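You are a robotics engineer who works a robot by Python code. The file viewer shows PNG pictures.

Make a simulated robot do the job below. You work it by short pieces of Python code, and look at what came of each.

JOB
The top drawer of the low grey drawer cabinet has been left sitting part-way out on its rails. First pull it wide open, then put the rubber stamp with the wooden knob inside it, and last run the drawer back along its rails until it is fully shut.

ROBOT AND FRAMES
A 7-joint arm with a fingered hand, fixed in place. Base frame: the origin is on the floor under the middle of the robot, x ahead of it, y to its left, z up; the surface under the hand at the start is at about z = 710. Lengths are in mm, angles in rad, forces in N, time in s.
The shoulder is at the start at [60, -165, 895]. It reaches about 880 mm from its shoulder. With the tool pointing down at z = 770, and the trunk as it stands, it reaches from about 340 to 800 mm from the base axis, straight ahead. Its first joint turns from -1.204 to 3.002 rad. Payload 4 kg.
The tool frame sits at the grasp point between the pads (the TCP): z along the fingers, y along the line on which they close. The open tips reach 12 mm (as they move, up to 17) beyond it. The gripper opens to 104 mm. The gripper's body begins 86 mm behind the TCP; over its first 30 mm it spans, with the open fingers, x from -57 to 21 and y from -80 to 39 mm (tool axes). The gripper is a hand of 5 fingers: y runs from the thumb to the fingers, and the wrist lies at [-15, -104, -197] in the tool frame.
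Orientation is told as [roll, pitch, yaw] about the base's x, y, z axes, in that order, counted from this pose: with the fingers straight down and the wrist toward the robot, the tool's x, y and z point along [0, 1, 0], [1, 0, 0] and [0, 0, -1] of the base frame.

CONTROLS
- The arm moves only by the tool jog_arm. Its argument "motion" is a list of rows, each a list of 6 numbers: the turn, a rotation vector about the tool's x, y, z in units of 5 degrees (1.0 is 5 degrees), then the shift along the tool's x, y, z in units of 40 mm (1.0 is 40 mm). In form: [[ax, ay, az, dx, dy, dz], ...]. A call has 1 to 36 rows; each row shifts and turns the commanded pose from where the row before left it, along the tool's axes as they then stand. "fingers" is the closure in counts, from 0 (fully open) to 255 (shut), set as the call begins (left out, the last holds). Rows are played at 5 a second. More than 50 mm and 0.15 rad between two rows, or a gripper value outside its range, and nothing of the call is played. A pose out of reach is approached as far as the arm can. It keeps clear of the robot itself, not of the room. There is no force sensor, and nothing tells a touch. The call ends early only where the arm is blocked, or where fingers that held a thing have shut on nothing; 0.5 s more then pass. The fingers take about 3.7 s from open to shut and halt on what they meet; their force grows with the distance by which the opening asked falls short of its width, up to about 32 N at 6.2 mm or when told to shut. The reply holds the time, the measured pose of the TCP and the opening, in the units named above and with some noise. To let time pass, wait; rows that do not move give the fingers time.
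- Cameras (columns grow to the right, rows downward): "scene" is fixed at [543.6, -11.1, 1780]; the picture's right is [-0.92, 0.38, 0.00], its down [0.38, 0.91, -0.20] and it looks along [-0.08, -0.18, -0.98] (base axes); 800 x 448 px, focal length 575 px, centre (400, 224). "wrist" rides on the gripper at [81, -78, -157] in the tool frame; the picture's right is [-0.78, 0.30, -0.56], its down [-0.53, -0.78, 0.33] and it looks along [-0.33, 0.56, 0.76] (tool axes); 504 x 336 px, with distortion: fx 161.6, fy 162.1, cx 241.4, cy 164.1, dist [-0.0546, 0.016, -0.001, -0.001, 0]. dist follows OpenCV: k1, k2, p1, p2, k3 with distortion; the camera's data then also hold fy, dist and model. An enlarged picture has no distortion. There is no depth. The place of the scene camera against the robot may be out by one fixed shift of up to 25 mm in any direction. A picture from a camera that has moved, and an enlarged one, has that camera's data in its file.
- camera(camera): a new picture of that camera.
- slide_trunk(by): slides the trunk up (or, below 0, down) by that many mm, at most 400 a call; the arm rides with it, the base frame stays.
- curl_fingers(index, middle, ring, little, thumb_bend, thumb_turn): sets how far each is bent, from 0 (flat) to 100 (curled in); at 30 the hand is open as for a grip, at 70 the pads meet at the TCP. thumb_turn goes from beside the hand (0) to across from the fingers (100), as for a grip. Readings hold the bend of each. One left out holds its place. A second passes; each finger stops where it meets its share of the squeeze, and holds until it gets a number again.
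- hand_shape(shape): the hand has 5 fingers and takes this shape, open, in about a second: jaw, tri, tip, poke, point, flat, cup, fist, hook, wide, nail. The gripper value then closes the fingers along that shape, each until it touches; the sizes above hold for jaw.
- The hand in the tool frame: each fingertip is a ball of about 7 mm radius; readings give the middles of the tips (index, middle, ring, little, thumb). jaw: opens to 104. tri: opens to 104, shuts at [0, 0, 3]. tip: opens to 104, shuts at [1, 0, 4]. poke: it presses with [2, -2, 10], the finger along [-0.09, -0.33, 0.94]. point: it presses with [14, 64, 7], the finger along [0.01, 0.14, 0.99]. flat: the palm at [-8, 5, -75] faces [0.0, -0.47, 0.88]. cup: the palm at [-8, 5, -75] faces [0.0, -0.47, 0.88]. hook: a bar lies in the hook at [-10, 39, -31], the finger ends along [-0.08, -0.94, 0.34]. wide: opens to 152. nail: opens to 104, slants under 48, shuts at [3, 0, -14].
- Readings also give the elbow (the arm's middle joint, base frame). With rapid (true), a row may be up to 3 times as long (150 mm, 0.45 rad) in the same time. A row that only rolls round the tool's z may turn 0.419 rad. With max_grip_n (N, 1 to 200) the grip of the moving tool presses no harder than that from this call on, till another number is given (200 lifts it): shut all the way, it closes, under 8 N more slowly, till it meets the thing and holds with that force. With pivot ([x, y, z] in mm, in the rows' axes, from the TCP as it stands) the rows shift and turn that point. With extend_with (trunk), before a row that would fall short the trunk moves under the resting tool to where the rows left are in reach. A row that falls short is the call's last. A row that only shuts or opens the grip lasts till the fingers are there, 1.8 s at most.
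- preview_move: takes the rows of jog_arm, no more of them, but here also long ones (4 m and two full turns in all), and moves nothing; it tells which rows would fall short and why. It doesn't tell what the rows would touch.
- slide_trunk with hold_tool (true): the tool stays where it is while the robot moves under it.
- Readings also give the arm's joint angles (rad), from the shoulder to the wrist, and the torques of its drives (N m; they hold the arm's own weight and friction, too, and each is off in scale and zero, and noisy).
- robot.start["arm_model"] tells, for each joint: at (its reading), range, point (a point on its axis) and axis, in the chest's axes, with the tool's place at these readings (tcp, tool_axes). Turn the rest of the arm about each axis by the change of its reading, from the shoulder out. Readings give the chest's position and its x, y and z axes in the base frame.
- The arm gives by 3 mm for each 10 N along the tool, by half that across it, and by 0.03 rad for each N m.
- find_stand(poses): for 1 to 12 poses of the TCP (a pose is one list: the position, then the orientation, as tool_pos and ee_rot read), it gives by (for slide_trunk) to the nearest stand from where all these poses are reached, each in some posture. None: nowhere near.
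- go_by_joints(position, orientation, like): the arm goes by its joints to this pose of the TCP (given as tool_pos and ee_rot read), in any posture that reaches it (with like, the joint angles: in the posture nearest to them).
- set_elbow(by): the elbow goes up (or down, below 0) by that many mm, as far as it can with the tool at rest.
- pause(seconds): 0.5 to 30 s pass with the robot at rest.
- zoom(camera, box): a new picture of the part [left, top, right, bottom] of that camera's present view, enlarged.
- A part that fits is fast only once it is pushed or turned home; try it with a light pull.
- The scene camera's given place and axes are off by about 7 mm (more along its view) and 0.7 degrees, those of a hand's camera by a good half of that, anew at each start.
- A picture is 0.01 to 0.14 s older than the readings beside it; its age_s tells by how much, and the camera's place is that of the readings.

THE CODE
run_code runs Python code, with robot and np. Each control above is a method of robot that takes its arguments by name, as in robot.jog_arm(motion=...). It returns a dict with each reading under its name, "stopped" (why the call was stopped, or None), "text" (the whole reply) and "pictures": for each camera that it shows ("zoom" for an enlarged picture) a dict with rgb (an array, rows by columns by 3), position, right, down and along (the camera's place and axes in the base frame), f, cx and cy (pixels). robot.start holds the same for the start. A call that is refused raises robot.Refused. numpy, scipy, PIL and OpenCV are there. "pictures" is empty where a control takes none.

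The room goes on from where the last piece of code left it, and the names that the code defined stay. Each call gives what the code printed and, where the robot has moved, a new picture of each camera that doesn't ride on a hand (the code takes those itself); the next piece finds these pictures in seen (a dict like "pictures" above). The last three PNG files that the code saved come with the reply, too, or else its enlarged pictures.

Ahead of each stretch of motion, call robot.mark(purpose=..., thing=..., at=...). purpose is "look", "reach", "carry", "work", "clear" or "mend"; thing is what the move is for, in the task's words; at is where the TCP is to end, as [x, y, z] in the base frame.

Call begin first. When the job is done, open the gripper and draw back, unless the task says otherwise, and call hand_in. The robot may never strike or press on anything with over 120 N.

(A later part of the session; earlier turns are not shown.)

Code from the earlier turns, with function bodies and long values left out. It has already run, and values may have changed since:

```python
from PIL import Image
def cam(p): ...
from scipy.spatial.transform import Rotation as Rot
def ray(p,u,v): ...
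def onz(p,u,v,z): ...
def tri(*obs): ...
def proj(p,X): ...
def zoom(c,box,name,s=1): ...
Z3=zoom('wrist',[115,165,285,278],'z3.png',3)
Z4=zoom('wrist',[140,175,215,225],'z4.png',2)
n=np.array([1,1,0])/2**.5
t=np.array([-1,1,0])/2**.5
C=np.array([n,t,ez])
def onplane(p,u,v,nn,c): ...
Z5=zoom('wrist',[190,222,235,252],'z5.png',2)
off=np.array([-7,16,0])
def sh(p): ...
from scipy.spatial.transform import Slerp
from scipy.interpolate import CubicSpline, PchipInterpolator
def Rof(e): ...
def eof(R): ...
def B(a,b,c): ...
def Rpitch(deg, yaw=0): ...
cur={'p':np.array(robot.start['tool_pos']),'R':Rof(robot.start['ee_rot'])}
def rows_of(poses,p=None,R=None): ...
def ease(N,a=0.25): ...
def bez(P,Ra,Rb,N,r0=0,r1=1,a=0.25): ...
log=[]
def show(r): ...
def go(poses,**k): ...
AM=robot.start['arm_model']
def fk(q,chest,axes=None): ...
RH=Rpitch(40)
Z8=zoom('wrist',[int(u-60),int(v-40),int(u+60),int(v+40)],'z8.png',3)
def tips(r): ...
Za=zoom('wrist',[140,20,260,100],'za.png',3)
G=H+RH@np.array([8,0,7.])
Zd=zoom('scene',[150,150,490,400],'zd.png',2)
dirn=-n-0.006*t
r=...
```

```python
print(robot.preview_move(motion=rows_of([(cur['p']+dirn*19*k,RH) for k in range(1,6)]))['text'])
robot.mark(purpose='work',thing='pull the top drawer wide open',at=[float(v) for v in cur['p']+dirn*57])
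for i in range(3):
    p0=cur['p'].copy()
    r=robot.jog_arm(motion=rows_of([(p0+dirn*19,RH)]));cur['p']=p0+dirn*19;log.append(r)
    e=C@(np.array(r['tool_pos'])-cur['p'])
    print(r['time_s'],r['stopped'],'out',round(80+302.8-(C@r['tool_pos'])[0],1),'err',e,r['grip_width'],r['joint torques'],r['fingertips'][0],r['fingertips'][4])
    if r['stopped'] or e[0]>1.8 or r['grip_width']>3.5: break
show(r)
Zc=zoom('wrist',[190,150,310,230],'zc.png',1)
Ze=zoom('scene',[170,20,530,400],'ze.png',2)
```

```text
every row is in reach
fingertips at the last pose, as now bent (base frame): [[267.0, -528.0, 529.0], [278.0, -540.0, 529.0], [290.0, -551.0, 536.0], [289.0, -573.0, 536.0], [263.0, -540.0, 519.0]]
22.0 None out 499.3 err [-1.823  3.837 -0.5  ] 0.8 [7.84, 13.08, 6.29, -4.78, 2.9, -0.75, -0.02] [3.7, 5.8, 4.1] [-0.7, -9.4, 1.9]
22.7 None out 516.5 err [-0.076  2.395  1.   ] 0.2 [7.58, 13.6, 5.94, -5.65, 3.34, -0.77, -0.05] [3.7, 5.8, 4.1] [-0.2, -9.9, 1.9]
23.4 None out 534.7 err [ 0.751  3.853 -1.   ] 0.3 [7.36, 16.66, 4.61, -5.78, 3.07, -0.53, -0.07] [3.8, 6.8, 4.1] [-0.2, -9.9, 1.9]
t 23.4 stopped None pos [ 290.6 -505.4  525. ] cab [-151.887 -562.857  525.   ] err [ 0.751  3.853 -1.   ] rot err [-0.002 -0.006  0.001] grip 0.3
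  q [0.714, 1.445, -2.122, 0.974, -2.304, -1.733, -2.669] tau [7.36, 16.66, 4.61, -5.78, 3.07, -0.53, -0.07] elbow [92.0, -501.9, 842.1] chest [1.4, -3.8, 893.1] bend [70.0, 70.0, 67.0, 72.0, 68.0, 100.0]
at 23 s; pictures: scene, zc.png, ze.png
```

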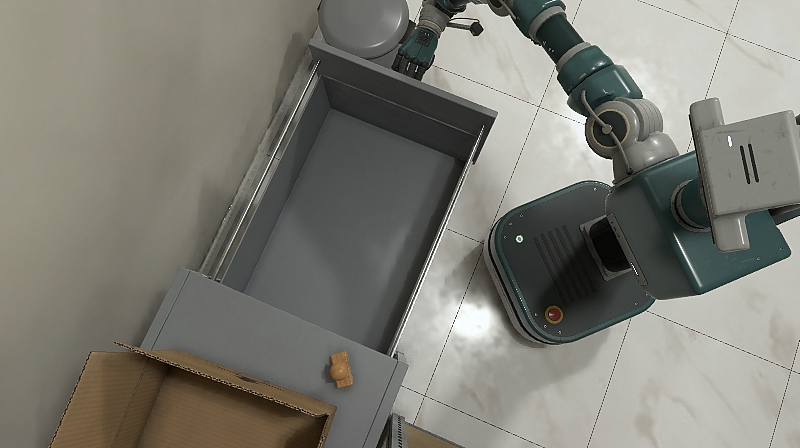

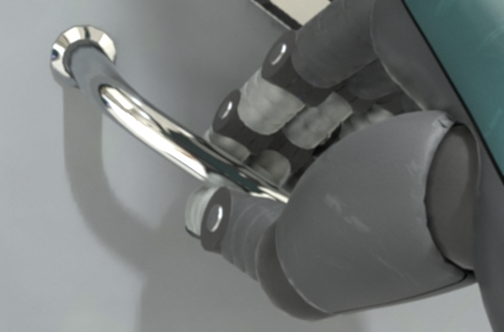

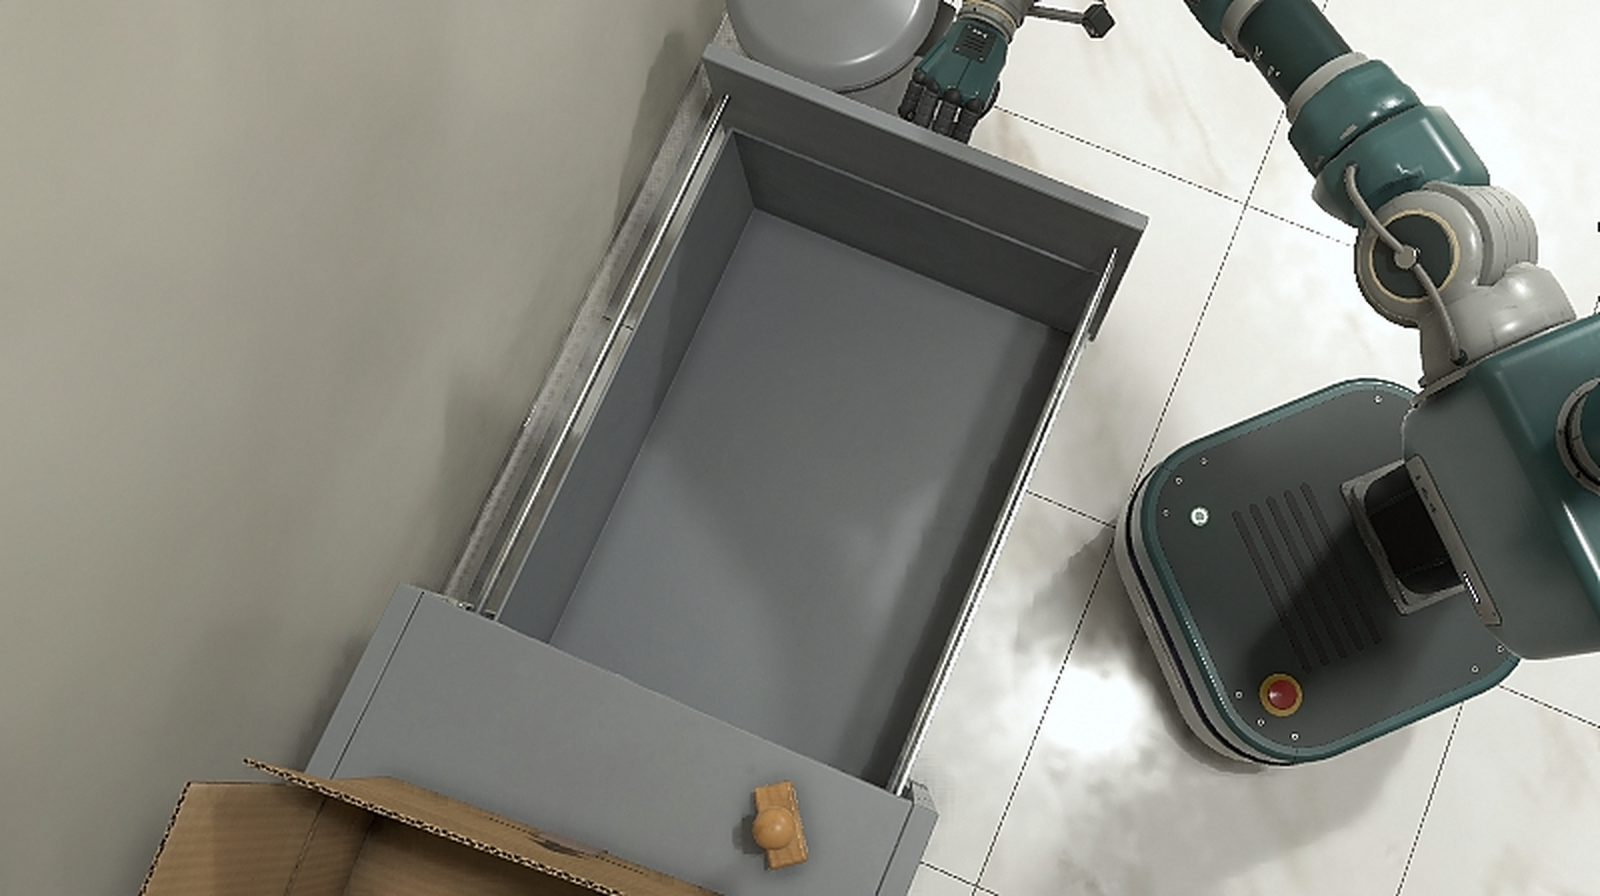

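```python
Pout=cur['p'].copy()
Zf=zoom('scene',[280,20,420,125],'zf.png',2)
for z in (420,400,380,360):
    print(z,C@(onz(Ze,755/2,207/2,z)+off),C@(onz(Zd,675/2,200/2,z)+off))
print('front top',C@(onz(Ze,1146/2,231/2,684)+off),C@(onz(Zd,1245/2,338/2,684)+off),C@(onz(Ze,704/2,59/2,684)+off),C@(onz(Zd,548/2,53/2,684)+off))
print('front bottom',[C@(onz(Ze,1094/2,341/2,z)+off) for z in (363,)])
def spl(P,Ra,Rb,N,r0=0,r1=1,a=0.2):
    P=np.array(P);d=np.r_[0,np.cumsum(np.linalg.norm(np.diff(P,axis=0),axis=1))]
    X=CubicSpline(d,P,bc_type='natural')(np.linspace(0,d[-1],600))
    L=np.r_[0,np.cumsum(np.linalg.norm(np.diff(X,axis=0),axis=1))];L/=L[-1]
    sl=Slerp([0,1],Rot.from_matrix([Ra,Rb]))
    return [(np.array([np.interp(s,L,X[:,j]) for j in range(3)]),sl(float(np.clip((s-r0)/(r1-r0),0,1))).as_matrix()) for s in ease(N,a)]
RS=Rot.from_rotvec(-t*np.radians(8)).as_matrix()@Rof([0,0,np.radians(-8)]);print(C@RS)
K=np.array([651.3,17.0,770.])
GS=K+RS@np.array([2.5,0,2.])
preS=GS-RS[:,2]*62-n*8
path=spl([cur['p'],B(-180,-567,560),B(-195,-563,660),B(-150,-550,790),B(50,-515,865),B(330,-465,872),preS],RH,RS,31,0.04,0.92,0.17)
for p,R in path: print(C@p,'wrist',C@(p+R@np.array([-15,-104,-197])),'cam',C@(p+R@np.array([81,-78,-157])),'knuckle',C@(p+R@np.array([6,50,-25])),'tip',C@(p+R@np.array([6,34,4])))
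rows=rows_of(path);print(np.linalg.norm(np.array(rows)[:,3:],axis=1).max()*40)
print(robot.preview_move(motion=rows)['text'])
```

```text
420 [ -79.128 -754.095  420.   ] [ 195.02  -755.189  420.   ]
400 [ -85.922 -759.655  400.   ] [ 192.257 -760.766  400.   ]
380 [ -92.717 -765.216  380.   ] [ 189.494 -766.342  380.   ]
360 [ -99.511 -770.777  360.   ] [ 186.731 -771.919  360.   ]
front top [ -96.966 -362.179  684.   ] [ 183.963 -365.688  684.   ] [ -99.111 -777.935  684.   ] [ 182.226 -781.542  684.   ]
front bottom [array([ -97.024, -366.076,  363.   ])]
[[ 0.791  0.596  0.139]
 [ 0.602 -0.799 -0.   ]
 [ 0.111  0.084 -0.99 ]]
[-158.12  -566.809  531.946] wrist [-375.881 -581.809  578.906] cam [-328.526 -485.809  573.112] knuckle [-145.132 -560.809  586.318] tip [-133.201 -560.809  555.42 ]
[-167.202 -566.951  542.258] wrist [-384.963 -581.951  589.219] cam [-337.608 -485.951  583.425] knuckle [-154.214 -560.951  596.63 ] tip [-142.283 -560.951  565.733]
[-178.701 -567.011  557.862] wrist [-396.364 -581.235  605.515] cam [-348.64  -485.415  599.778] knuckle [-165.508 -561.186  612.204] tip [-153.68  -561.165  581.267]
[-189.196 -566.664  580.543] wrist [-406.122 -576.091  632.546] cam [-356.105 -481.429  627.128] knuckle [-174.742 -561.949  634.671] tip [-163.558 -561.783  603.496]
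[-195.324 -565.628  610.557] wrist [-411.059 -569.289  667.959] cam [-358.265 -476.13   662.845] knuckle [-179.371 -562.312  664.367] tip [-168.976 -561.943  632.921]
[-196.    -563.865  645.539] wrist [-409.99  -561.108  709.183] cam [-354.077 -469.774  704.298] knuckle [-178.4   -562.195  698.909] tip [-168.905 -561.558  667.185]
[-192.682 -561.657  680.365] wrist [-404.521 -552.673  750.319] cam [-345.549 -463.278  745.536] knuckle [-173.507 -561.679  733.217] tip [-164.911 -560.737  701.245]
[-186.034 -559.     714.675] wrist [-395.321 -543.997  790.989] cam [-333.36  -456.648  786.181] knuckle [-165.362 -560.758  766.93 ] tip [-157.66  -559.476  734.742]
[-175.155 -555.78   747.822] wrist [-381.496 -534.981  830.533] cam [-316.623 -449.782  825.573] knuckle [-153.067 -559.314  799.403] tip [-146.252 -557.655  767.033]
[-158.76 -551.86  778.5 ] wrist [-361.766 -525.502  867.628] cam [-294.066 -442.549  862.39 ] knuckle [-135.339 -557.205  829.332] tip [-129.402 -555.135  796.813]
[-135.706 -547.172  804.368] wrist [-334.998 -515.505  899.917] cam [-264.561 -434.89   894.274] knuckle [-111.039 -554.357  854.378] tip [-105.969 -551.842  821.744]
[-107.158 -541.932  823.927] wrist [-302.367 -505.22   925.885] cam [-229.291 -427.03   919.713] knuckle [ -81.337 -550.983  873.043] tip [ -77.12  -547.992  840.328]
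[ -75.552 -536.432  838.006] wrist [-266.319 -494.952  946.345] cam [-190.709 -419.265  939.52 ] knuckle [ -48.671 -547.37   886.159] tip [ -45.291 -543.871  853.397]
[ -42.457 -530.809  848.09 ] wrist [-228.432 -484.849  962.767] cam [-150.398 -411.74   955.166] knuckle [ -14.61  -543.65   895.213] tip [ -12.05  -539.614  862.439]
[  -8.67  -525.096  855.508] wrist [-189.517 -474.955  976.464] cam [-109.175 -404.492  967.968] knuckle [  20.044 -539.853  901.538] tip [  21.803 -535.25   868.786]
[  25.417 -519.277  861.317] wrist [-149.978 -465.265  988.476] cam [ -67.452 -397.508  978.968] knuckle [  54.896 -535.955  906.192] tip [  55.877 -530.758  873.496]
[  59.594 -513.305  866.4  ] wrist [-110.037 -455.742  999.673] cam [ -25.454 -390.744  989.036] knuckle [  89.737 -531.908  910.062] tip [  89.963 -526.091  877.456]
[  93.778 -507.156  871.22 ] wrist [ -69.794 -446.368 1010.501] cam [  16.713 -384.179  998.623] knuckle [ 124.48  -527.679  913.613] tip [ 123.977 -521.219  881.132]
[ 128.002 -500.869  875.554] wrist [ -29.229 -437.195 1020.722] cam [  59.063 -377.852 1007.494] knuckle [ 159.158 -523.306  916.626] tip [ 157.953 -516.181  884.303]
[ 162.304 -494.503  879.071] wrist [  11.678 -428.284 1029.992] cam [ 101.614 -371.822 1015.307] knuckle [ 193.807 -518.841  918.773] tip [ 191.928 -511.029  886.641]
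[ 196.704 -488.124  881.408] wrist [  52.933 -419.712 1037.932] cam [ 144.366 -366.157 1021.689] knuckle [ 228.446 -514.348  919.694] tip [ 225.925 -505.829  887.786]
[ 231.185 -481.817  882.171] wrist [  94.501 -411.565 1044.134] cam [ 187.282 -360.935 1026.234] knuckle [ 263.059 -509.903  918.999] tip [ 259.928 -500.661  887.348]
[ 265.682 -475.678  880.952] wrist [ 136.3   -403.947 1048.179] cam [ 230.274 -356.254 1028.527] knuckle [ 297.578 -505.601  916.283] tip [ 293.871 -495.619  884.92 ]
[ 300.061 -469.82   877.364] wrist [ 178.175 -396.972 1049.664] cam [ 273.188 -352.221 1028.17 ] knuckle [ 331.871 -501.549  911.163] tip [ 327.623 -490.814  880.119]
[ 334.115 -464.362  871.085] wrist [ 219.905 -390.764 1048.255] cam [ 315.796 -348.951 1024.834] knuckle [ 365.731 -497.861  903.321] tip [ 360.978 -486.361  872.627]
[ 367.645 -459.363  862.147] wrist [ 261.269 -385.383 1043.974] cam [ 357.878 -346.498 1018.544] knuckle [ 398.959 -494.593  892.794] tip [ 393.74  -482.318  862.478]
[ 396.583 -455.286  852.715] wrist [ 295.324 -381.255 1037.42 ] cam [ 392.308 -344.245 1010.657] knuckle [ 427.647 -491.607  882.326] tip [ 422.148 -478.829  852.268]
[ 419.963 -452.104  844.288] wrist [ 318.703 -378.073 1028.993] cam [ 415.688 -341.063 1002.23 ] knuckle [ 451.026 -488.425  873.9  ] tip [ 445.527 -475.646  843.842]
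[ 437.97  -449.695  837.487] wrist [ 336.711 -375.664 1022.192] cam [ 433.695 -338.655  995.429] knuckle [ 469.034 -486.016  867.098] tip [ 463.535 -473.238  837.04 ]
[ 450.7   -448.005  832.589] wrist [ 349.44  -373.974 1017.294] cam [ 446.425 -336.965  990.531] knuckle [ 481.764 -484.326  862.2  ] tip [ 476.264 -471.548  832.143]
[ 458.186 -447.013  829.694] wrist [ 356.927 -372.982 1014.399] cam [ 453.911 -335.973  987.636] knuckle [ 489.25  -483.334  859.305] tip [ 483.751 -470.556  829.247]
35.06570233518324
would fall short: row 20, 21, 22, 23, 24, 25, 26, 27 (row 20: joint 2, 5 at its end (1 is at the shoulder); short by 24.0 mm and 0.035 rad; another posture of the arm reaches the last pose; with extend_with the robot looks for a place from which the rows are in reach)
fingertips at the last pose, as now bent (base frame): [[646.0, 12.0, 827.0], [643.0, -2.0, 825.0], [646.0, -20.0, 828.0], [632.0, -35.0, 838.0], [629.0, 10.0, 827.0]]
at 23 s; pictures: scene, zf.png
```

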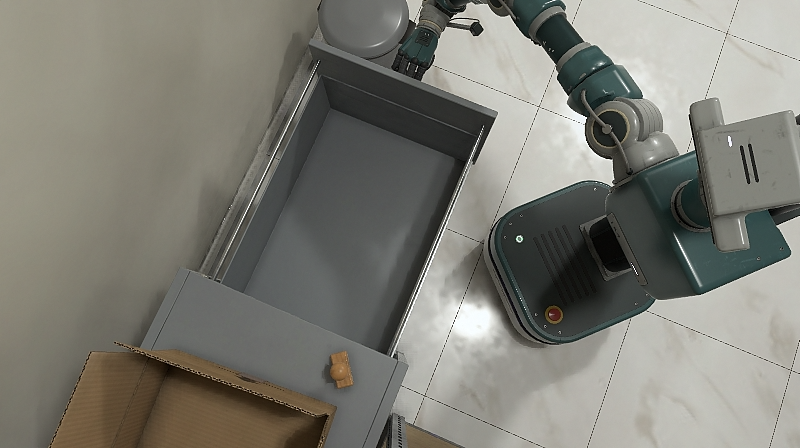

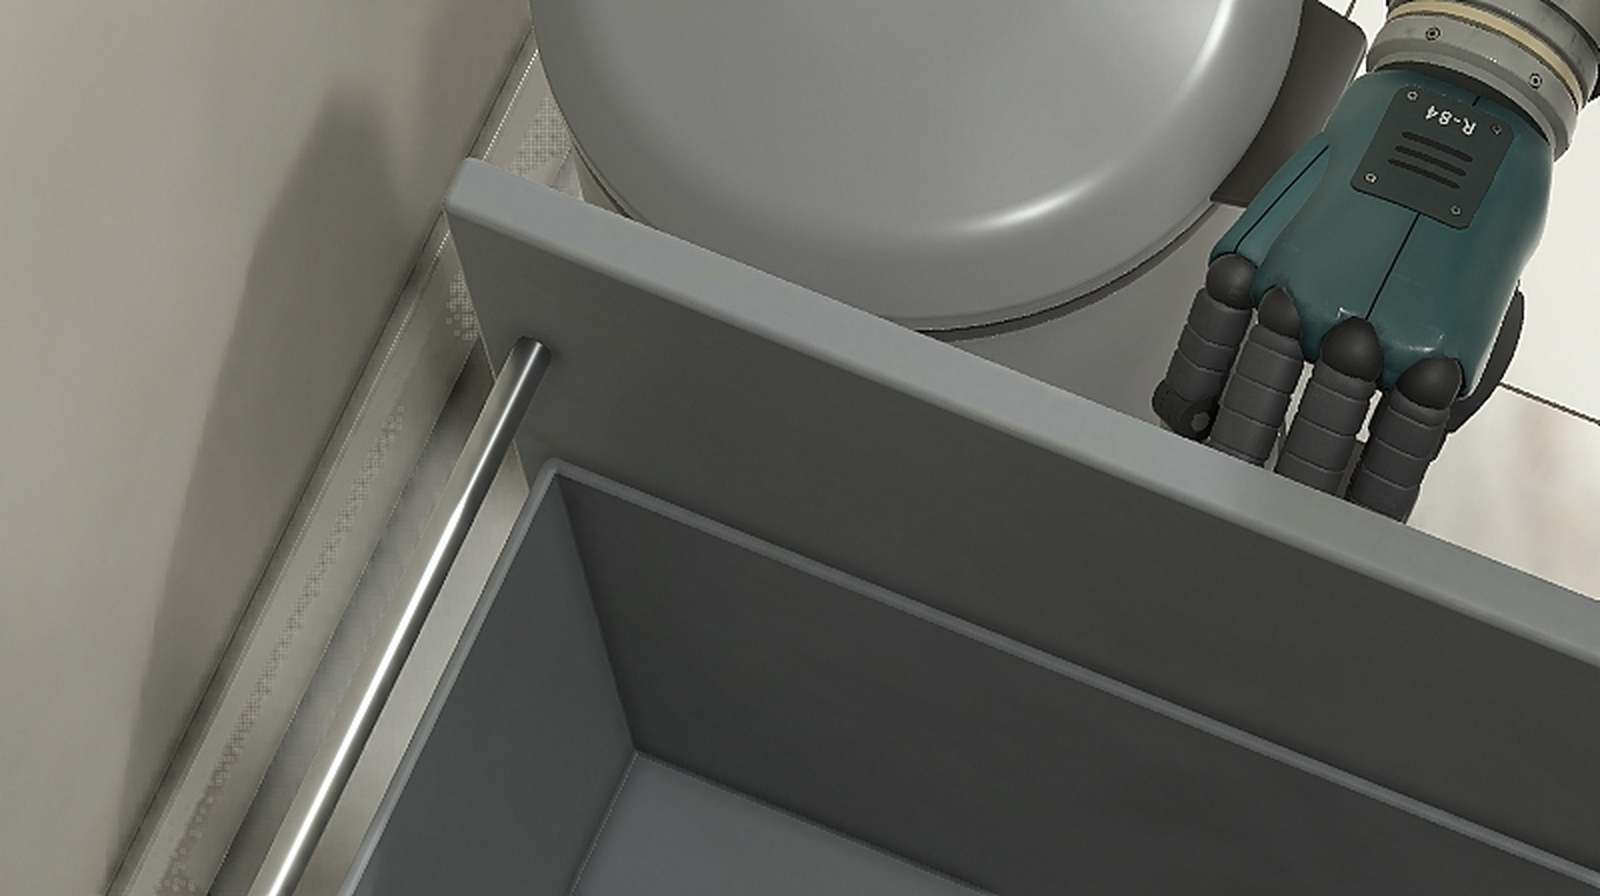

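```python
lo,hi=np.array(AM['range']).T
def ik_path(poses,q,chest,sub=4,kn=0.02):
    q=np.array(q,float);out=[];pp,RR=fk(q,chest)[:2]
    for p,R in poses:
        sl=Slerp([0,1],Rot.from_matrix([RR,R]))
        for s in np.arange(1,sub+1)/sub:
            pt=pp+(p-pp)*s;Rt=sl(s).as_matrix()
            for it in range(3):
                a,A,pts,ax=fk(q,chest)
                J=np.vstack([np.cross(ax,a-pts).T/300,ax.T]);e=np.r_[(pt-a)/300,Rot.from_matrix(Rt@A.T).as_rotvec()]
                Jp=J.T@np.linalg.inv(J@J.T+1e-4*np.eye(6))
                g=-kn*((q-(lo+hi)/2)/((hi-lo)/2))**3 if it==0 else 0*q
                q=q+Jp@e+(np.eye(7)-Jp@J)@g
        pp,RR=p,R;out.append((q.copy(),fk(q,chest)[2][3]))
    return out
def curve(P,N,a=0.17):
    P=np.array(P);d=np.r_[0,np.cumsum(np.linalg.norm(np.diff(P,axis=0),axis=1))]
    X=CubicSpline(d,P,bc_type='natural')(np.linspace(0,d[-1],600))
    L=np.r_[0,np.cumsum(np.linalg.norm(np.diff(X,axis=0),axis=1))];L/=L[-1];S=ease(N,a)
    return S,[np.array([np.interp(s,L,X[:,j]) for j in range(3)]) for s in S]
def Rz(a): return Rot.from_euler('z',a,degrees=True).as_matrix()
def sm(s,a,b): x=np.clip((s-a)/(b-a),0,1);return float(0.5*x+0.5*x*x*(3-2*x))
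def plan(P,Ra,Rb,dyaw,N,pw,yw,a=0.17):
    S,X=curve(P,N,a);sl=Slerp([0,1],Rot.from_matrix([Ra,Rz(-dyaw)@Rb]))
    return [(x,Rz(dyaw*sm(s,*yw))@sl(sm(s,*pw)).as_matrix()) for s,x in zip(S,X)]
WP=[cur['p'],B(-180,-567,560),B(-192,-563,660),B(-145,-550,770),B(50,-515,835),B(330,-465,858),preS]
q0=r['joint angles'];ch=r['chest position']
for pw in [(0.04,0.5),(0.04,0.95),(0.35,0.98)]:
  for yw in [(0.1,0.55),(0.1,0.95),(0.35,0.98),(0.6,1.0)]:
    pa=plan(WP,RH,RS,-53,31,pw,yw);Q=np.array([a for a,b in ik_path(pa,q0,ch)])
    print(pw,yw,robot.preview_move(motion=rows_of(pa))['text'].split('\n')[0][:130]);print('    end',Q[-1],'travel',np.abs(np.diff(Q,axis=0)).sum(0),'maxstep',np.abs(np.diff(Q,axis=0)).max())
```

```text
(0.04, 0.5) (0.1, 0.55) would fall short: row 13, 14, 15, 16, 17, 18, 19, 20, 21, 23, 26 (row 13: joint 2, 5 at its end (1 is at the shoulder); short by 1
    end [-0.512  3.658 -0.08   1.558 -2.483 -0.376  0.021] travel [1.283 2.211 2.015 2.074 1.324 1.601 2.659] maxstep 0.157246083002492
(0.04, 0.5) (0.1, 0.95) would fall short: row 15, 16, 17, 18, 19, 20, 21, 22, 23, 24, 25, 26, 27, 29 (row 15: joint 2, 5 at its end (1 is at the shoulder)
    end [-0.513  3.662 -0.085  1.558 -2.471 -0.379  0.012] travel [1.284 2.216 2.036 1.83  1.308 1.545 2.651] maxstep 0.14461863650974216
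(0.04, 0.5) (0.35, 0.98) would fall short: row 16, 17, 18, 19, 20, 21, 22, 23, 24, 25, 26, 27, 28, 29, 31 (row 16: joint 2, 5 at its end (1 is at the shoul
    end [-0.513  3.664 -0.088  1.558 -2.463 -0.38   0.007] travel [1.285 2.22  2.093 1.69  1.46  1.545 2.645] maxstep 0.15226130724906528
(0.04, 0.5) (0.6, 1.0) would fall short: row 19, 21, 22, 23, 24, 25, 26, 27, 28, 30 (row 19: joint 2, 5 at its end (1 is at the shoulder); short by 23.0 
    end [-0.514  3.674 -0.099  1.558 -2.433 -0.387 -0.015] travel [1.286 2.226 2.171 1.426 1.385 1.52  2.623] maxstep 0.17425899133520828
(0.04, 0.95) (0.1, 0.55) every row is in reach
    end [ 1.568  0.387 -1.201  1.558 -2.25   1.6   -1.934] travel [1.377 3.269 2.206 2.514 1.246 3.778 0.976] maxstep 0.550702424872158
(0.04, 0.95) (0.1, 0.95) would fall short: row 28, 29, 30, 31 (row 28: joint 1, 2 at its end (1 is at the shoulder); short by 14.0 mm and 0.0 rad; another 
    end [-0.727  2.978  0.697  1.558 -1.4    0.73  -1.697] travel [1.484 1.537 2.792 2.164 1.595 2.522 0.993] maxstep 0.18254852449825704
(0.04, 0.95) (0.35, 0.98) would fall short: row 21, 22, 23, 24, 25, 26, 27, 28 (row 21: joint 2, 5 at its end (1 is at the shoulder); short by 22.0 mm and 0
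    end [-0.515  3.684 -0.11   1.558 -2.403 -0.394 -0.036] travel [1.277 2.249 2.194 1.972 1.618 2.016 2.602] maxstep 0.22540696952077588
(0.04, 0.95) (0.6, 1.0) would fall short: row 22, 23, 24, 25, 26, 27, 28, 29, 30 (row 22: joint 2, 5 at its end (1 is at the shoulder); short by 10.0 mm a
    end [-0.516  3.688 -0.115  1.558 -2.391 -0.397 -0.044] travel [1.278 2.24  2.232 1.636 1.27  1.68  2.594] maxstep 0.21827648736415428
(0.35, 0.98) (0.1, 0.55) would fall short: row 15, 16, 17, 18, 19, 20, 21, 22, 23, 24, 25, 26, 27, 28, 30 (row 15: joint 4 at its end (1 is at the shoulder
    end [-0.519  3.454  0.136  1.558 -0.135  0.317 -2.5  ] travel [1.638 2.026 2.231 2.753 3.052 2.638 2.202] maxstep 0.5293016461977974
(0.35, 0.98) (0.1, 0.95) every row is in reach
    end [ 1.595  0.396 -1.239  1.558 -2.223  1.577 -1.917] travel [1.076 2.923 1.857 2.379 1.258 3.589 1.139] maxstep 0.4550973606989164
(0.35, 0.98) (0.35, 0.98) would fall short: row 28, 29, 30, 31 (row 28: joint 1, 2 at its end (1 is at the shoulder); short by 10.0 mm and 0.017 rad; anothe
    end [-0.782  2.92   0.792  1.558 -1.491  0.814 -1.683] travel [1.533 1.713 2.887 2.172 1.402 2.612 1.044] maxstep 0.2878834571624294
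(0.35, 0.98) (0.6, 1.0) would fall short: row 23, 24, 25, 26, 27, 28, 29, 30 (row 23: joint 2 at its end (1 is at the shoulder); short by 17.0 mm and 0.05
    end [-0.518  3.705 -0.135  1.558 -2.344 -0.41  -0.077] travel [1.27  2.259 2.469 1.801 1.367 2.111 2.561] maxstep 0.29364422715212557
at 23 s; pictures: scene
```

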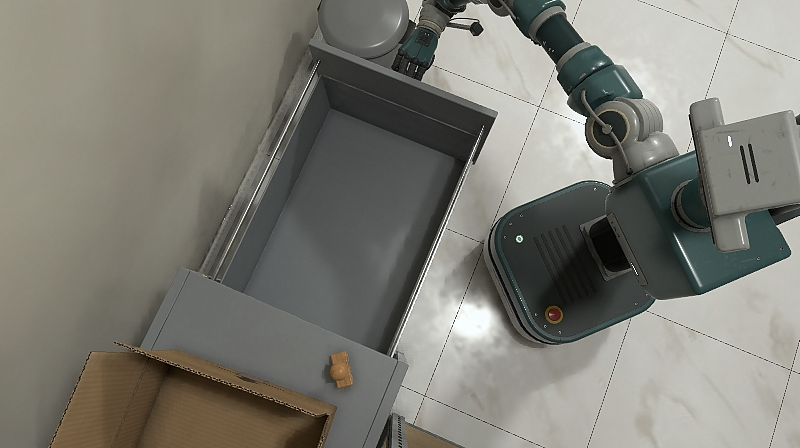

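```python
import time
rng=np.random.default_rng(0);res=[];t0=time.time()
while time.time()-t0<45:
    pw=(rng.uniform(0.04,0.5),rng.uniform(0.85,1.0));yw=(rng.uniform(0.06,0.4),rng.uniform(0.55,1.0))
    tm=rng.uniform(-600,-520);zm=rng.uniform(765,810)
    W=[cur['p'],B(-178,-567,558),B(-186,-570,650),B(-135,(tm-570)/2,738),B(60,tm,zm),B(320,-485+(tm+560)*0.25,828),preS]
    pa=plan(W,RH,RS,-53,30,pw,yw);o=ik_path(pa,q0,ch,sub=2,kn=0.04);Q=np.array([a for a,b in o]);dQ=np.abs(np.diff(Q,axis=0))
    viol=np.maximum(0,np.maximum(lo+0.08-Q,Q-hi+0.08)).max()
    res.append((dQ.sum()+10*dQ.max()+50*viol,dQ.sum(),dQ.max(),viol,pw,yw,tm,zm,pa,o))
res.sort(key=lambda a:a[0]);print(len(res))
for a in res[:6]: print(np.round(a[:4],2),np.round(a[4],2),np.round(a[5],2),round(a[6]),round(a[7]),robot.preview_move(motion=rows_of(a[8]))['text'].split('\n')[0][:100])
for (p,R),(q,el) in zip(res[0][8],res[0][9]): print(C@p,q,el)
```

```text
892
[15.48 12.33  0.32  0.  ] [0.46 0.96] [0.23 0.93] -600 795 every row is in reach
[15.51 12.28  0.32  0.  ] [0.43 0.95] [0.24 0.92] -580 795 every row is in reach
[15.59 12.47  0.31  0.  ] [0.25 1.  ] [0.12 0.84] -584 784 every row is in reach
[15.63 12.43  0.32  0.  ] [0.36 0.93] [0.22 0.99] -535 765 every row is in reach
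[15.68 12.48  0.32  0.  ] [0.41 0.95] [0.23 0.95] -565 776 every row is in reach
[15.69 12.31  0.34  0.  ] [0.26 1.  ] [0.25 0.73] -593 774 every row is in reach
[-158.037 -566.767  531.874] [ 0.694  1.448 -2.095  0.95  -2.308 -1.748 -2.639] [  88.479 -502.64   841.512]
[-167.003 -566.864  542.199] [ 0.68   1.476 -2.068  0.955 -2.326 -1.759 -2.623] [  82.347 -504.13   848.529]
[-178.047 -567.001  558.088] [ 0.673  1.519 -2.038  0.969 -2.351 -1.77  -2.601] [  73.573 -505.931  859.846]
[-187.15  -567.217  581.369] [ 0.682  1.586 -1.995  1.01  -2.397 -1.764 -2.567] [  60.446 -507.529  877.742]
[-190.648 -567.882  611.855] [ 0.703  1.674 -1.928  1.081 -2.462 -1.734 -2.515] [  42.588 -507.396  901.154]
[-186.948 -569.661  645.737] [ 0.718  1.766 -1.837  1.166 -2.526 -1.686 -2.448] [  23.692 -504.556  925.019]
[-176.953 -573.069  678.203] [ 0.721  1.842 -1.737  1.246 -2.572 -1.631 -2.376] [   8.467 -500.106  945.052]
[-161.107 -577.931  708.044] [ 0.716  1.901 -1.636  1.32  -2.603 -1.569 -2.307] [  -2.249 -495.415  960.96 ]
[-139.545 -583.731  733.848] [ 0.709  1.955 -1.546  1.413 -2.602 -1.473 -2.257] [ -11.883 -489.984  975.981]
[-112.717 -589.822  754.029] [ 0.7    1.994 -1.465  1.508 -2.586 -1.357 -2.224] [ -18.033 -485.466  987.207]
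[ -82.269 -595.381  768.456] [ 0.694  2.017 -1.393  1.603 -2.558 -1.225 -2.212] [ -21.202 -482.446  994.446]
[ -49.855 -599.734  778.346] [ 0.693  2.027 -1.329  1.698 -2.519 -1.08  -2.219] [ -22.258 -481.049  997.881]
[ -16.454 -602.398  785.093] [ 0.701  2.024 -1.275  1.792 -2.467 -0.923 -2.248] [ -21.821 -481.352  997.309]
[  17.38  -602.924  789.926] [ 0.724  2.007 -1.228  1.886 -2.4   -0.751 -2.301] [ -20.158 -483.383  992.327]
[  51.256 -600.772  793.933] [ 0.739  1.984 -1.156  1.979 -2.341 -0.542 -2.335] [ -16.073 -486.034  986.866]
[  84.737 -595.319  798.094] [ 0.779  1.939 -1.087  2.068 -2.268 -0.302 -2.379] [  -9.052 -490.885  974.827]
[ 117.486 -586.647  802.627] [ 0.93   1.848 -1.09   2.146 -2.18  -0.006 -2.449] [   3.147 -499.135  945.862]
[ 149.411 -575.364  807.328] [ 1.187  1.724 -1.201  2.206 -2.265  0.309 -2.343] [  30.267 -506.145  912.229]
[ 180.591 -562.143  811.998] [ 1.234  1.592 -1.148  2.241 -2.304  0.584 -2.246] [  71.813 -507.597  897.05 ]
[ 211.229 -547.639  816.453] [ 1.278  1.433 -1.102  2.247 -2.301  0.852 -2.188] [ 122.685 -501.654  883.091]
[ 241.602 -532.475  820.524] [ 1.335  1.264 -1.088  2.222 -2.292  1.09  -2.134] [ 176.925 -486.118  874.109]
[ 272.013 -517.25   824.042] [ 1.397  1.101 -1.1    2.168 -2.281  1.281 -2.078] [ 227.535 -462.338  872.502]
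[ 302.764 -502.571  826.834] [ 1.455  0.95  -1.127  2.091 -2.265  1.42  -2.021] [ 270.49  -433.48   876.867]
[ 334.11  -489.057  828.725] [ 1.504  0.815 -1.159  1.995 -2.245  1.512 -1.971] [ 305.058 -402.239  884.405]
[ 366.054 -476.916  829.722] [ 1.544  0.693 -1.191  1.884 -2.224  1.565 -1.93 ] [ 332.157 -370.227  893.014]
[ 395.148 -466.9    830.038] [ 1.575  0.592 -1.221  1.778 -2.206  1.587 -1.904] [ 351.213 -341.44   901.155]
[ 419.005 -459.184  830.016] [ 1.599  0.519 -1.245  1.688 -2.188  1.579 -1.902] [ 363.001 -319.4    907.83 ]
[ 437.494 -453.395  829.889] [ 1.617  0.466 -1.27   1.626 -2.182  1.564 -1.898] [ 370.339 -303.006  913.428]
[ 450.561 -449.36   829.769] [ 1.633  0.43  -1.294  1.583 -2.179  1.548 -1.892] [ 374.68  -291.682  918.248]
[ 458.186 -447.013  829.694] [ 1.647  0.41  -1.314  1.558 -2.172  1.534 -1.886] [ 376.775 -285.262  922.4  ]
at 23 s; pictures: scene
```

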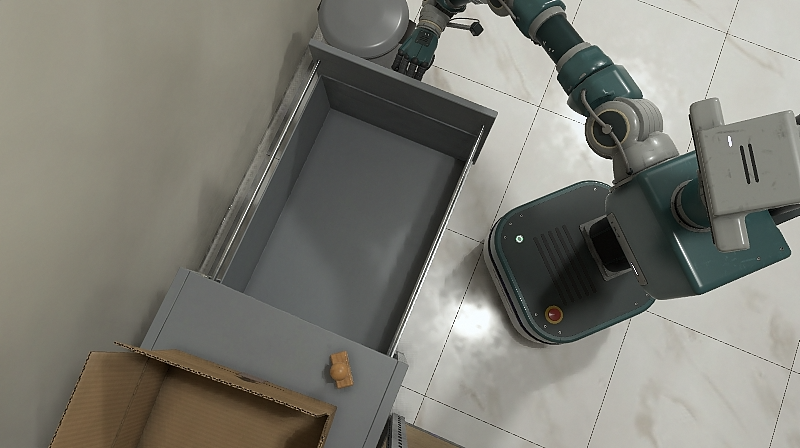

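```python
path=res[1][8]
robot.mark(purpose='clear',thing='top drawer handle',at=[float(v) for v in cur['p']])
r=go([(cur['p'],cur['R'])],fingers=170)
assert r['grip_width']>25
pv=robot.preview_move(motion=rows_of(path))['text'];print(pv)
assert pv.startswith('every row')
robot.mark(purpose='reach',thing='rubber stamp with the wooden knob',at=[float(v) for v in GS])
r=go(path,fingers=125)
print(r['fingertips'])
W2=robot.camera(camera='wrist')['pictures']['wrist']
Image.fromarray(W2['rgb']).resize((1512,1008),Image.LANCZOS).save('w2.png')
Zg=zoom('wrist',[170,155,290,235],'zg.png',3)
```

```text
t 25.0 stopped None pos [ 292.4 -509.2  528.1] cab [-153.301 -566.817  528.1  ] err [-0.663 -0.107  2.1  ] rot err [ 0.001 -0.002 -0.   ] grip 34.6
  q [0.717, 1.445, -2.122, 0.962, -2.306, -1.74, -2.653] tau [5.05, 12.54, 2.43, -4.06, 0.84, -0.5, -0.17] elbow [92.0, -501.9, 842.1] chest [1.5, -4.3, 893.1] bend [57.0, 56.0, 57.0, 57.0, 57.0, 100.0]
every row is in reach
fingertips at the last pose, as now bent (base frame): [[663.0, 11.0, 829.0], [662.0, -6.0, 827.0], [659.0, -23.0, 829.0], [657.0, -39.0, 840.0], [614.0, 12.0, 825.0]]
t 31.3 stopped None pos [639.4   8.  830.3] cab [ 457.781 -446.467  830.3  ] err [-0.405  0.546  0.606] rot err [-0.001 -0.    -0.004] grip 51.7
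  q [1.436, 0.332, -1.009, 1.581, -2.396, 1.719, -2.021] tau [21.82, 0.05, 8.91, -0.17, -1.16, -0.16, -0.13] elbow [385.3, -259.5, 864.3] chest [2.9, -2.2, 895.2] bend [50.0, 50.0, 50.0, 50.0, 50.0, 100.0]
[[6.3, 33.0, 4.1], [-11.1, 33.0, 4.1], [-28.4, 34.1, -0.6], [-42.7, 36.5, -12.7], [-0.3, -34.3, 2.6]]
at 31 s; pictures: scene, w2.png, zg.png
```

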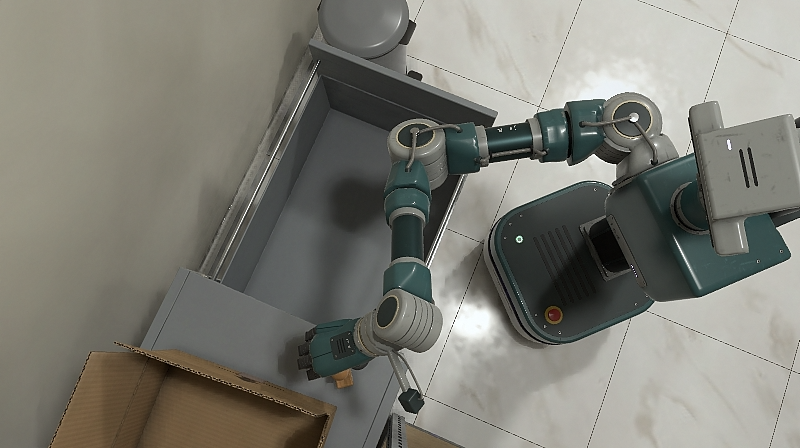

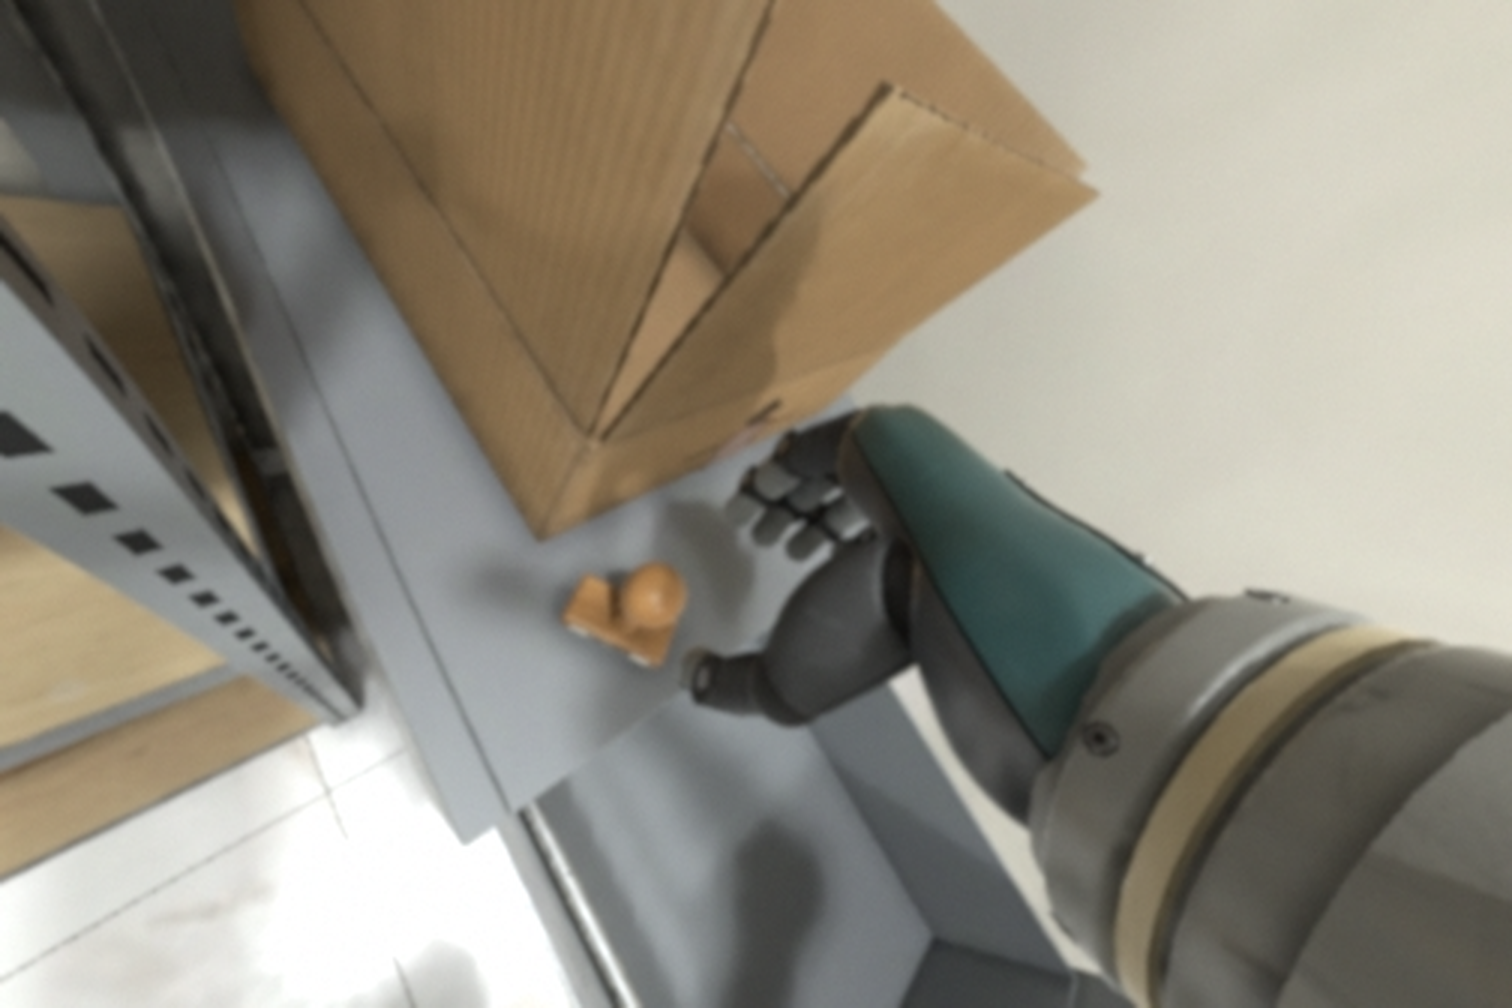

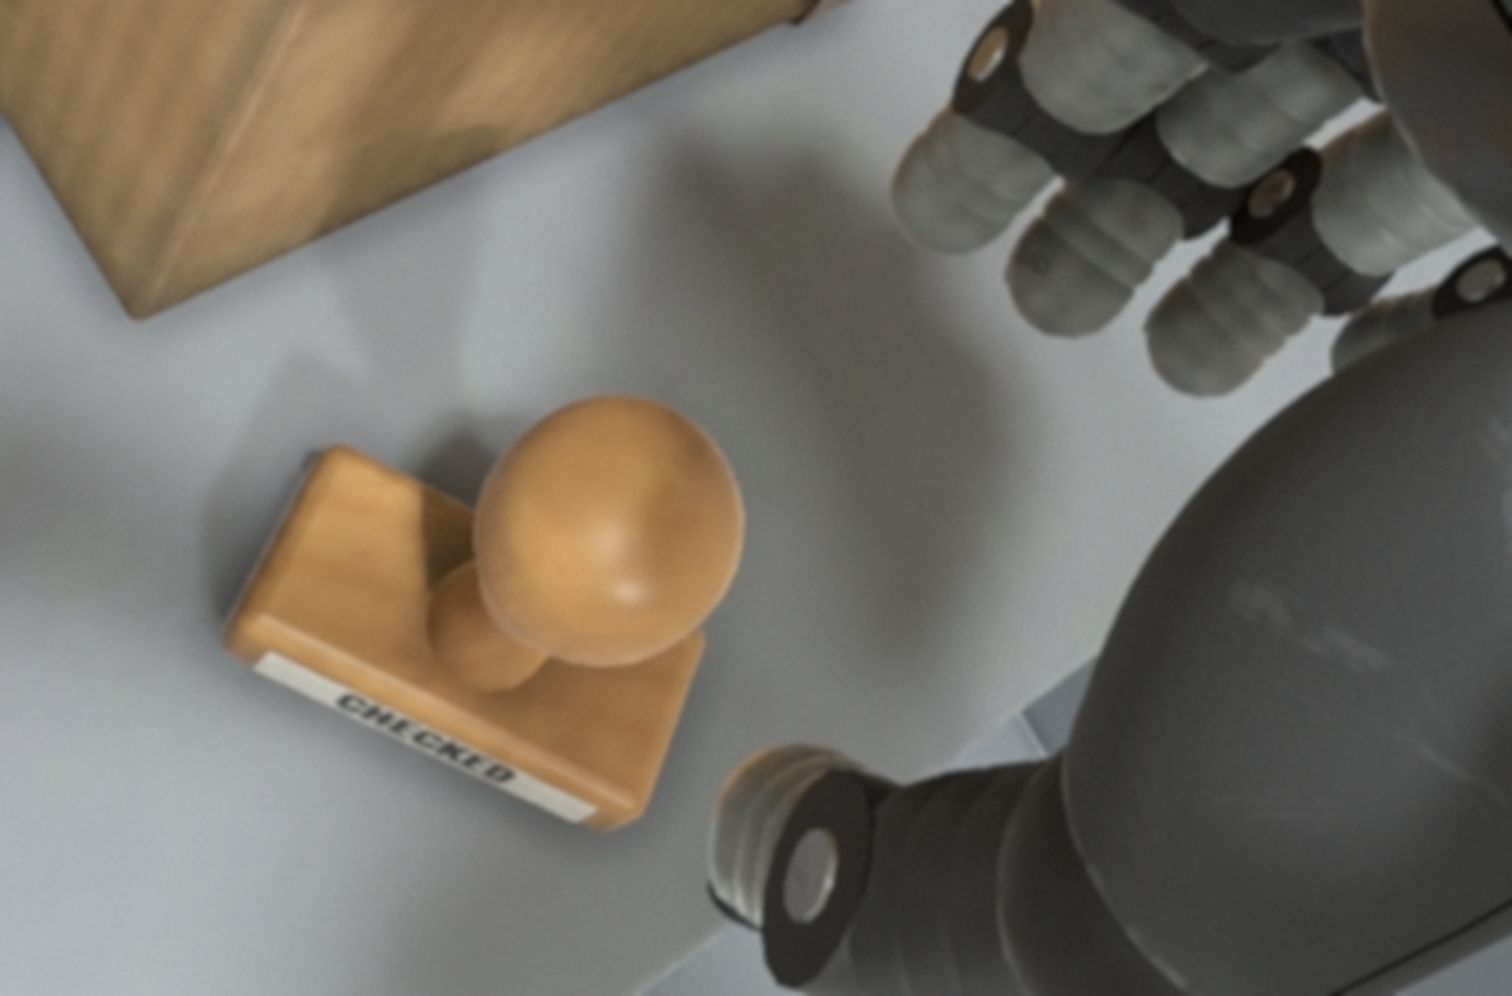

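```python
from scipy.optimize import least_squares
Zh=zoom('wrist',[260,270,359,336],'zh.png',2)
T2=tips(r);T1=tips(log[0])
def adj(p,x):
    q=dict(p);A=np.array([p['right'],p['down'],p['along']]).T
    q['position']=p['position']+A@x[:3];A=A@Rot.from_rotvec(x[3:6]).as_matrix();q['right'],q['down'],q['along']=A.T;return q
known=[(Zg,950,197,T2[0]),(Zg,1064,280,T2[1]),(Zg,1202,340,T2[2]),(Z8,1077,70,T1[0]),(Z8,1193,151,T1[1]),(Z8,1324,210,T1[2])]
pts={'knob':[(Za,1085/3,487/3),(Z4,278.5,136.5),(Zg,609/3,530/3)],
 'cabcorner':[(Za,288/3,168/3),(Z3,148/3,655/3),(W2,466/3-.33,846/3-.33)],
 'frontcorner':[(Za,193/3,133/3),(Z3,336/3,919/3)],
 'handle':[(Z8,735/3,540/3),(Z5,475/2,462/2)],
 'carton':[(Z4,296/2,41/2),(Zg,140/3,321/3)],
 'stampc':[(Za,992/3,676/3),(Z4,578/2,468/2),(Zg,638/3,815/3)]}
names=list(pts);X0=np.concatenate([tri(*pts[k])[0] for k in names])
def resid(x):
    o=[x[:3]/4,x[3:6]/0.007]
    for p,u,v,X in known:
        a,d=ray(adj(p,x),u/3,v/3);o.append(np.cross(X-a,d)/1.5)
    for i,k in enumerate(names):
        for p,u,v in pts[k]:
            a,d=ray(adj(p,x),u,v);o.append(np.cross(x[6+3*i:9+3*i]-a,d)/0.8)
    return np.concatenate(o)
s=least_squares(resid,np.r_[np.zeros(6),X0],x_scale=np.r_[1,1,1,.003,.003,.003,np.ones(len(X0))]);XC=s.x[:6];print(XC,s.cost)
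for i,k in enumerate(names): print(k,s.x[6+3*i:9+3*i],C@s.x[6+3*i:9+3*i])
for p,u,v,X in known: print(proj(adj(p,XC),X)*3-[u,v],proj(p,X)*3-[u,v])
for z in (390,380,370): print(C@onz(adj(W2,XC),932/3,938/3,z))
```

```text
[-0.242 -1.923 -3.175  0.002 -0.009  0.001] 7.684979138784417
knob [649.504  21.08  772.757] [ 474.175 -444.363  772.757]
cabcorner [535.549  59.998 708.879] [ 421.115 -336.265  708.879]
frontcorner [496.436 -14.757 685.579] [ 340.598 -361.468  685.579]
handle [ 614.851 -193.108  529.662] [ 298.217 -571.314  529.662]
carton [685.696  77.724 703.202] [ 539.819 -429.901  703.202]
stampc [632.125  -6.779 726.042] [ 442.186 -451.773  726.042]
[7.005 3.639] [-12.626 -16.218]
[14.368  2.923] [ -3.626 -15.321]
[21.057  2.319] [  4.77  -14.992]
[-12.086  -4.791] [-31.814 -24.786]
[-12.572   0.007] [-30.706 -18.313]
[-17.182   2.287] [-33.78  -15.064]
[ -76.863 -747.562  390.   ]
[ -85.75  -754.493  380.   ]
[ -94.637 -761.424  370.   ]
at 31 s; pictures: zh.png
```

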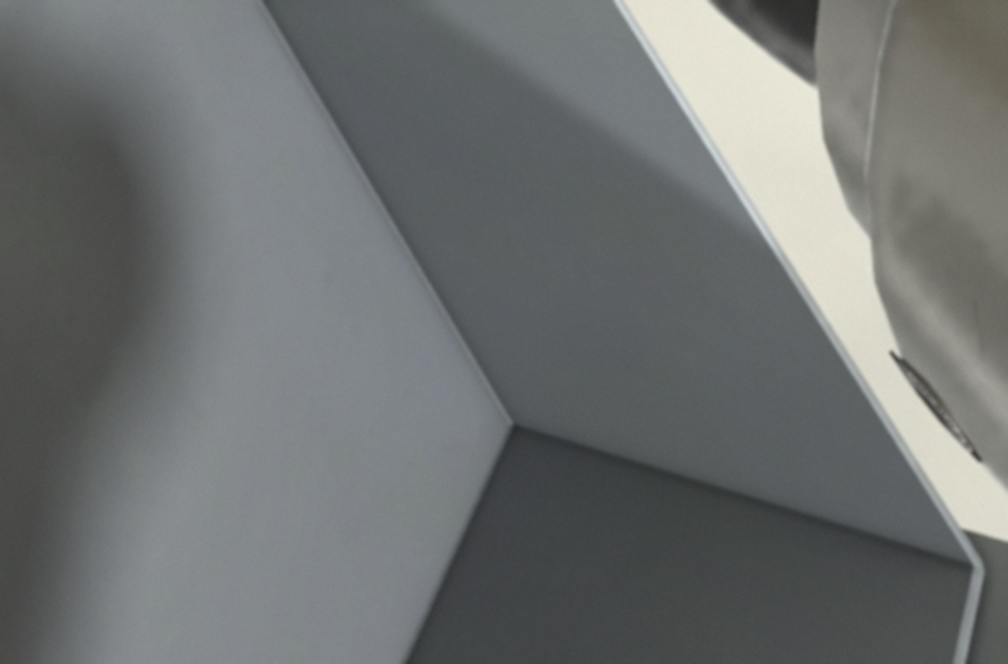

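```python
K=np.array([649.8,20.0,772.3])
GS=K+RS@np.array([2.0,0,2.])
robot.mark(purpose='reach',thing='rubber stamp with the wooden knob',at=[float(v) for v in GS])
r=go(bez([cur['p'],GS-RS[:,2]*32,GS],RS,RS,6),fingers=135)
Zi=zoom('wrist',[190,150,310,230],'zi.png',3)
print(proj(adj(Zi,XC),K)*3,r['fingertips'])
```

```text
t 32.7 stopped None pos [649.8  22.9 771.9] cab [ 475.671 -443.285  771.9  ] err [0.191 0.847 1.358] rot err [ 0.001 -0.002 -0.003] grip 49.0
  q [1.356, 0.323, -1.08, 1.569, -2.464, 1.621, -1.974] tau [21.73, 0.4, 9.71, 0.31, -1.16, -0.16, -0.15] elbow [381.0, -257.1, 836.4] chest [2.9, -2.2, 895.2] bend [51.0, 51.0, 51.0, 51.0, 51.0, 100.0]
[698.697 553.116] [[6.9, 32.3, 4.8], [-11.3, 31.7, 3.4], [-28.3, 32.0, -0.1], [-43.3, 33.8, -12.0], [0.0, -32.3, 2.9]]
at 33 s; pictures: scene, zi.png
```

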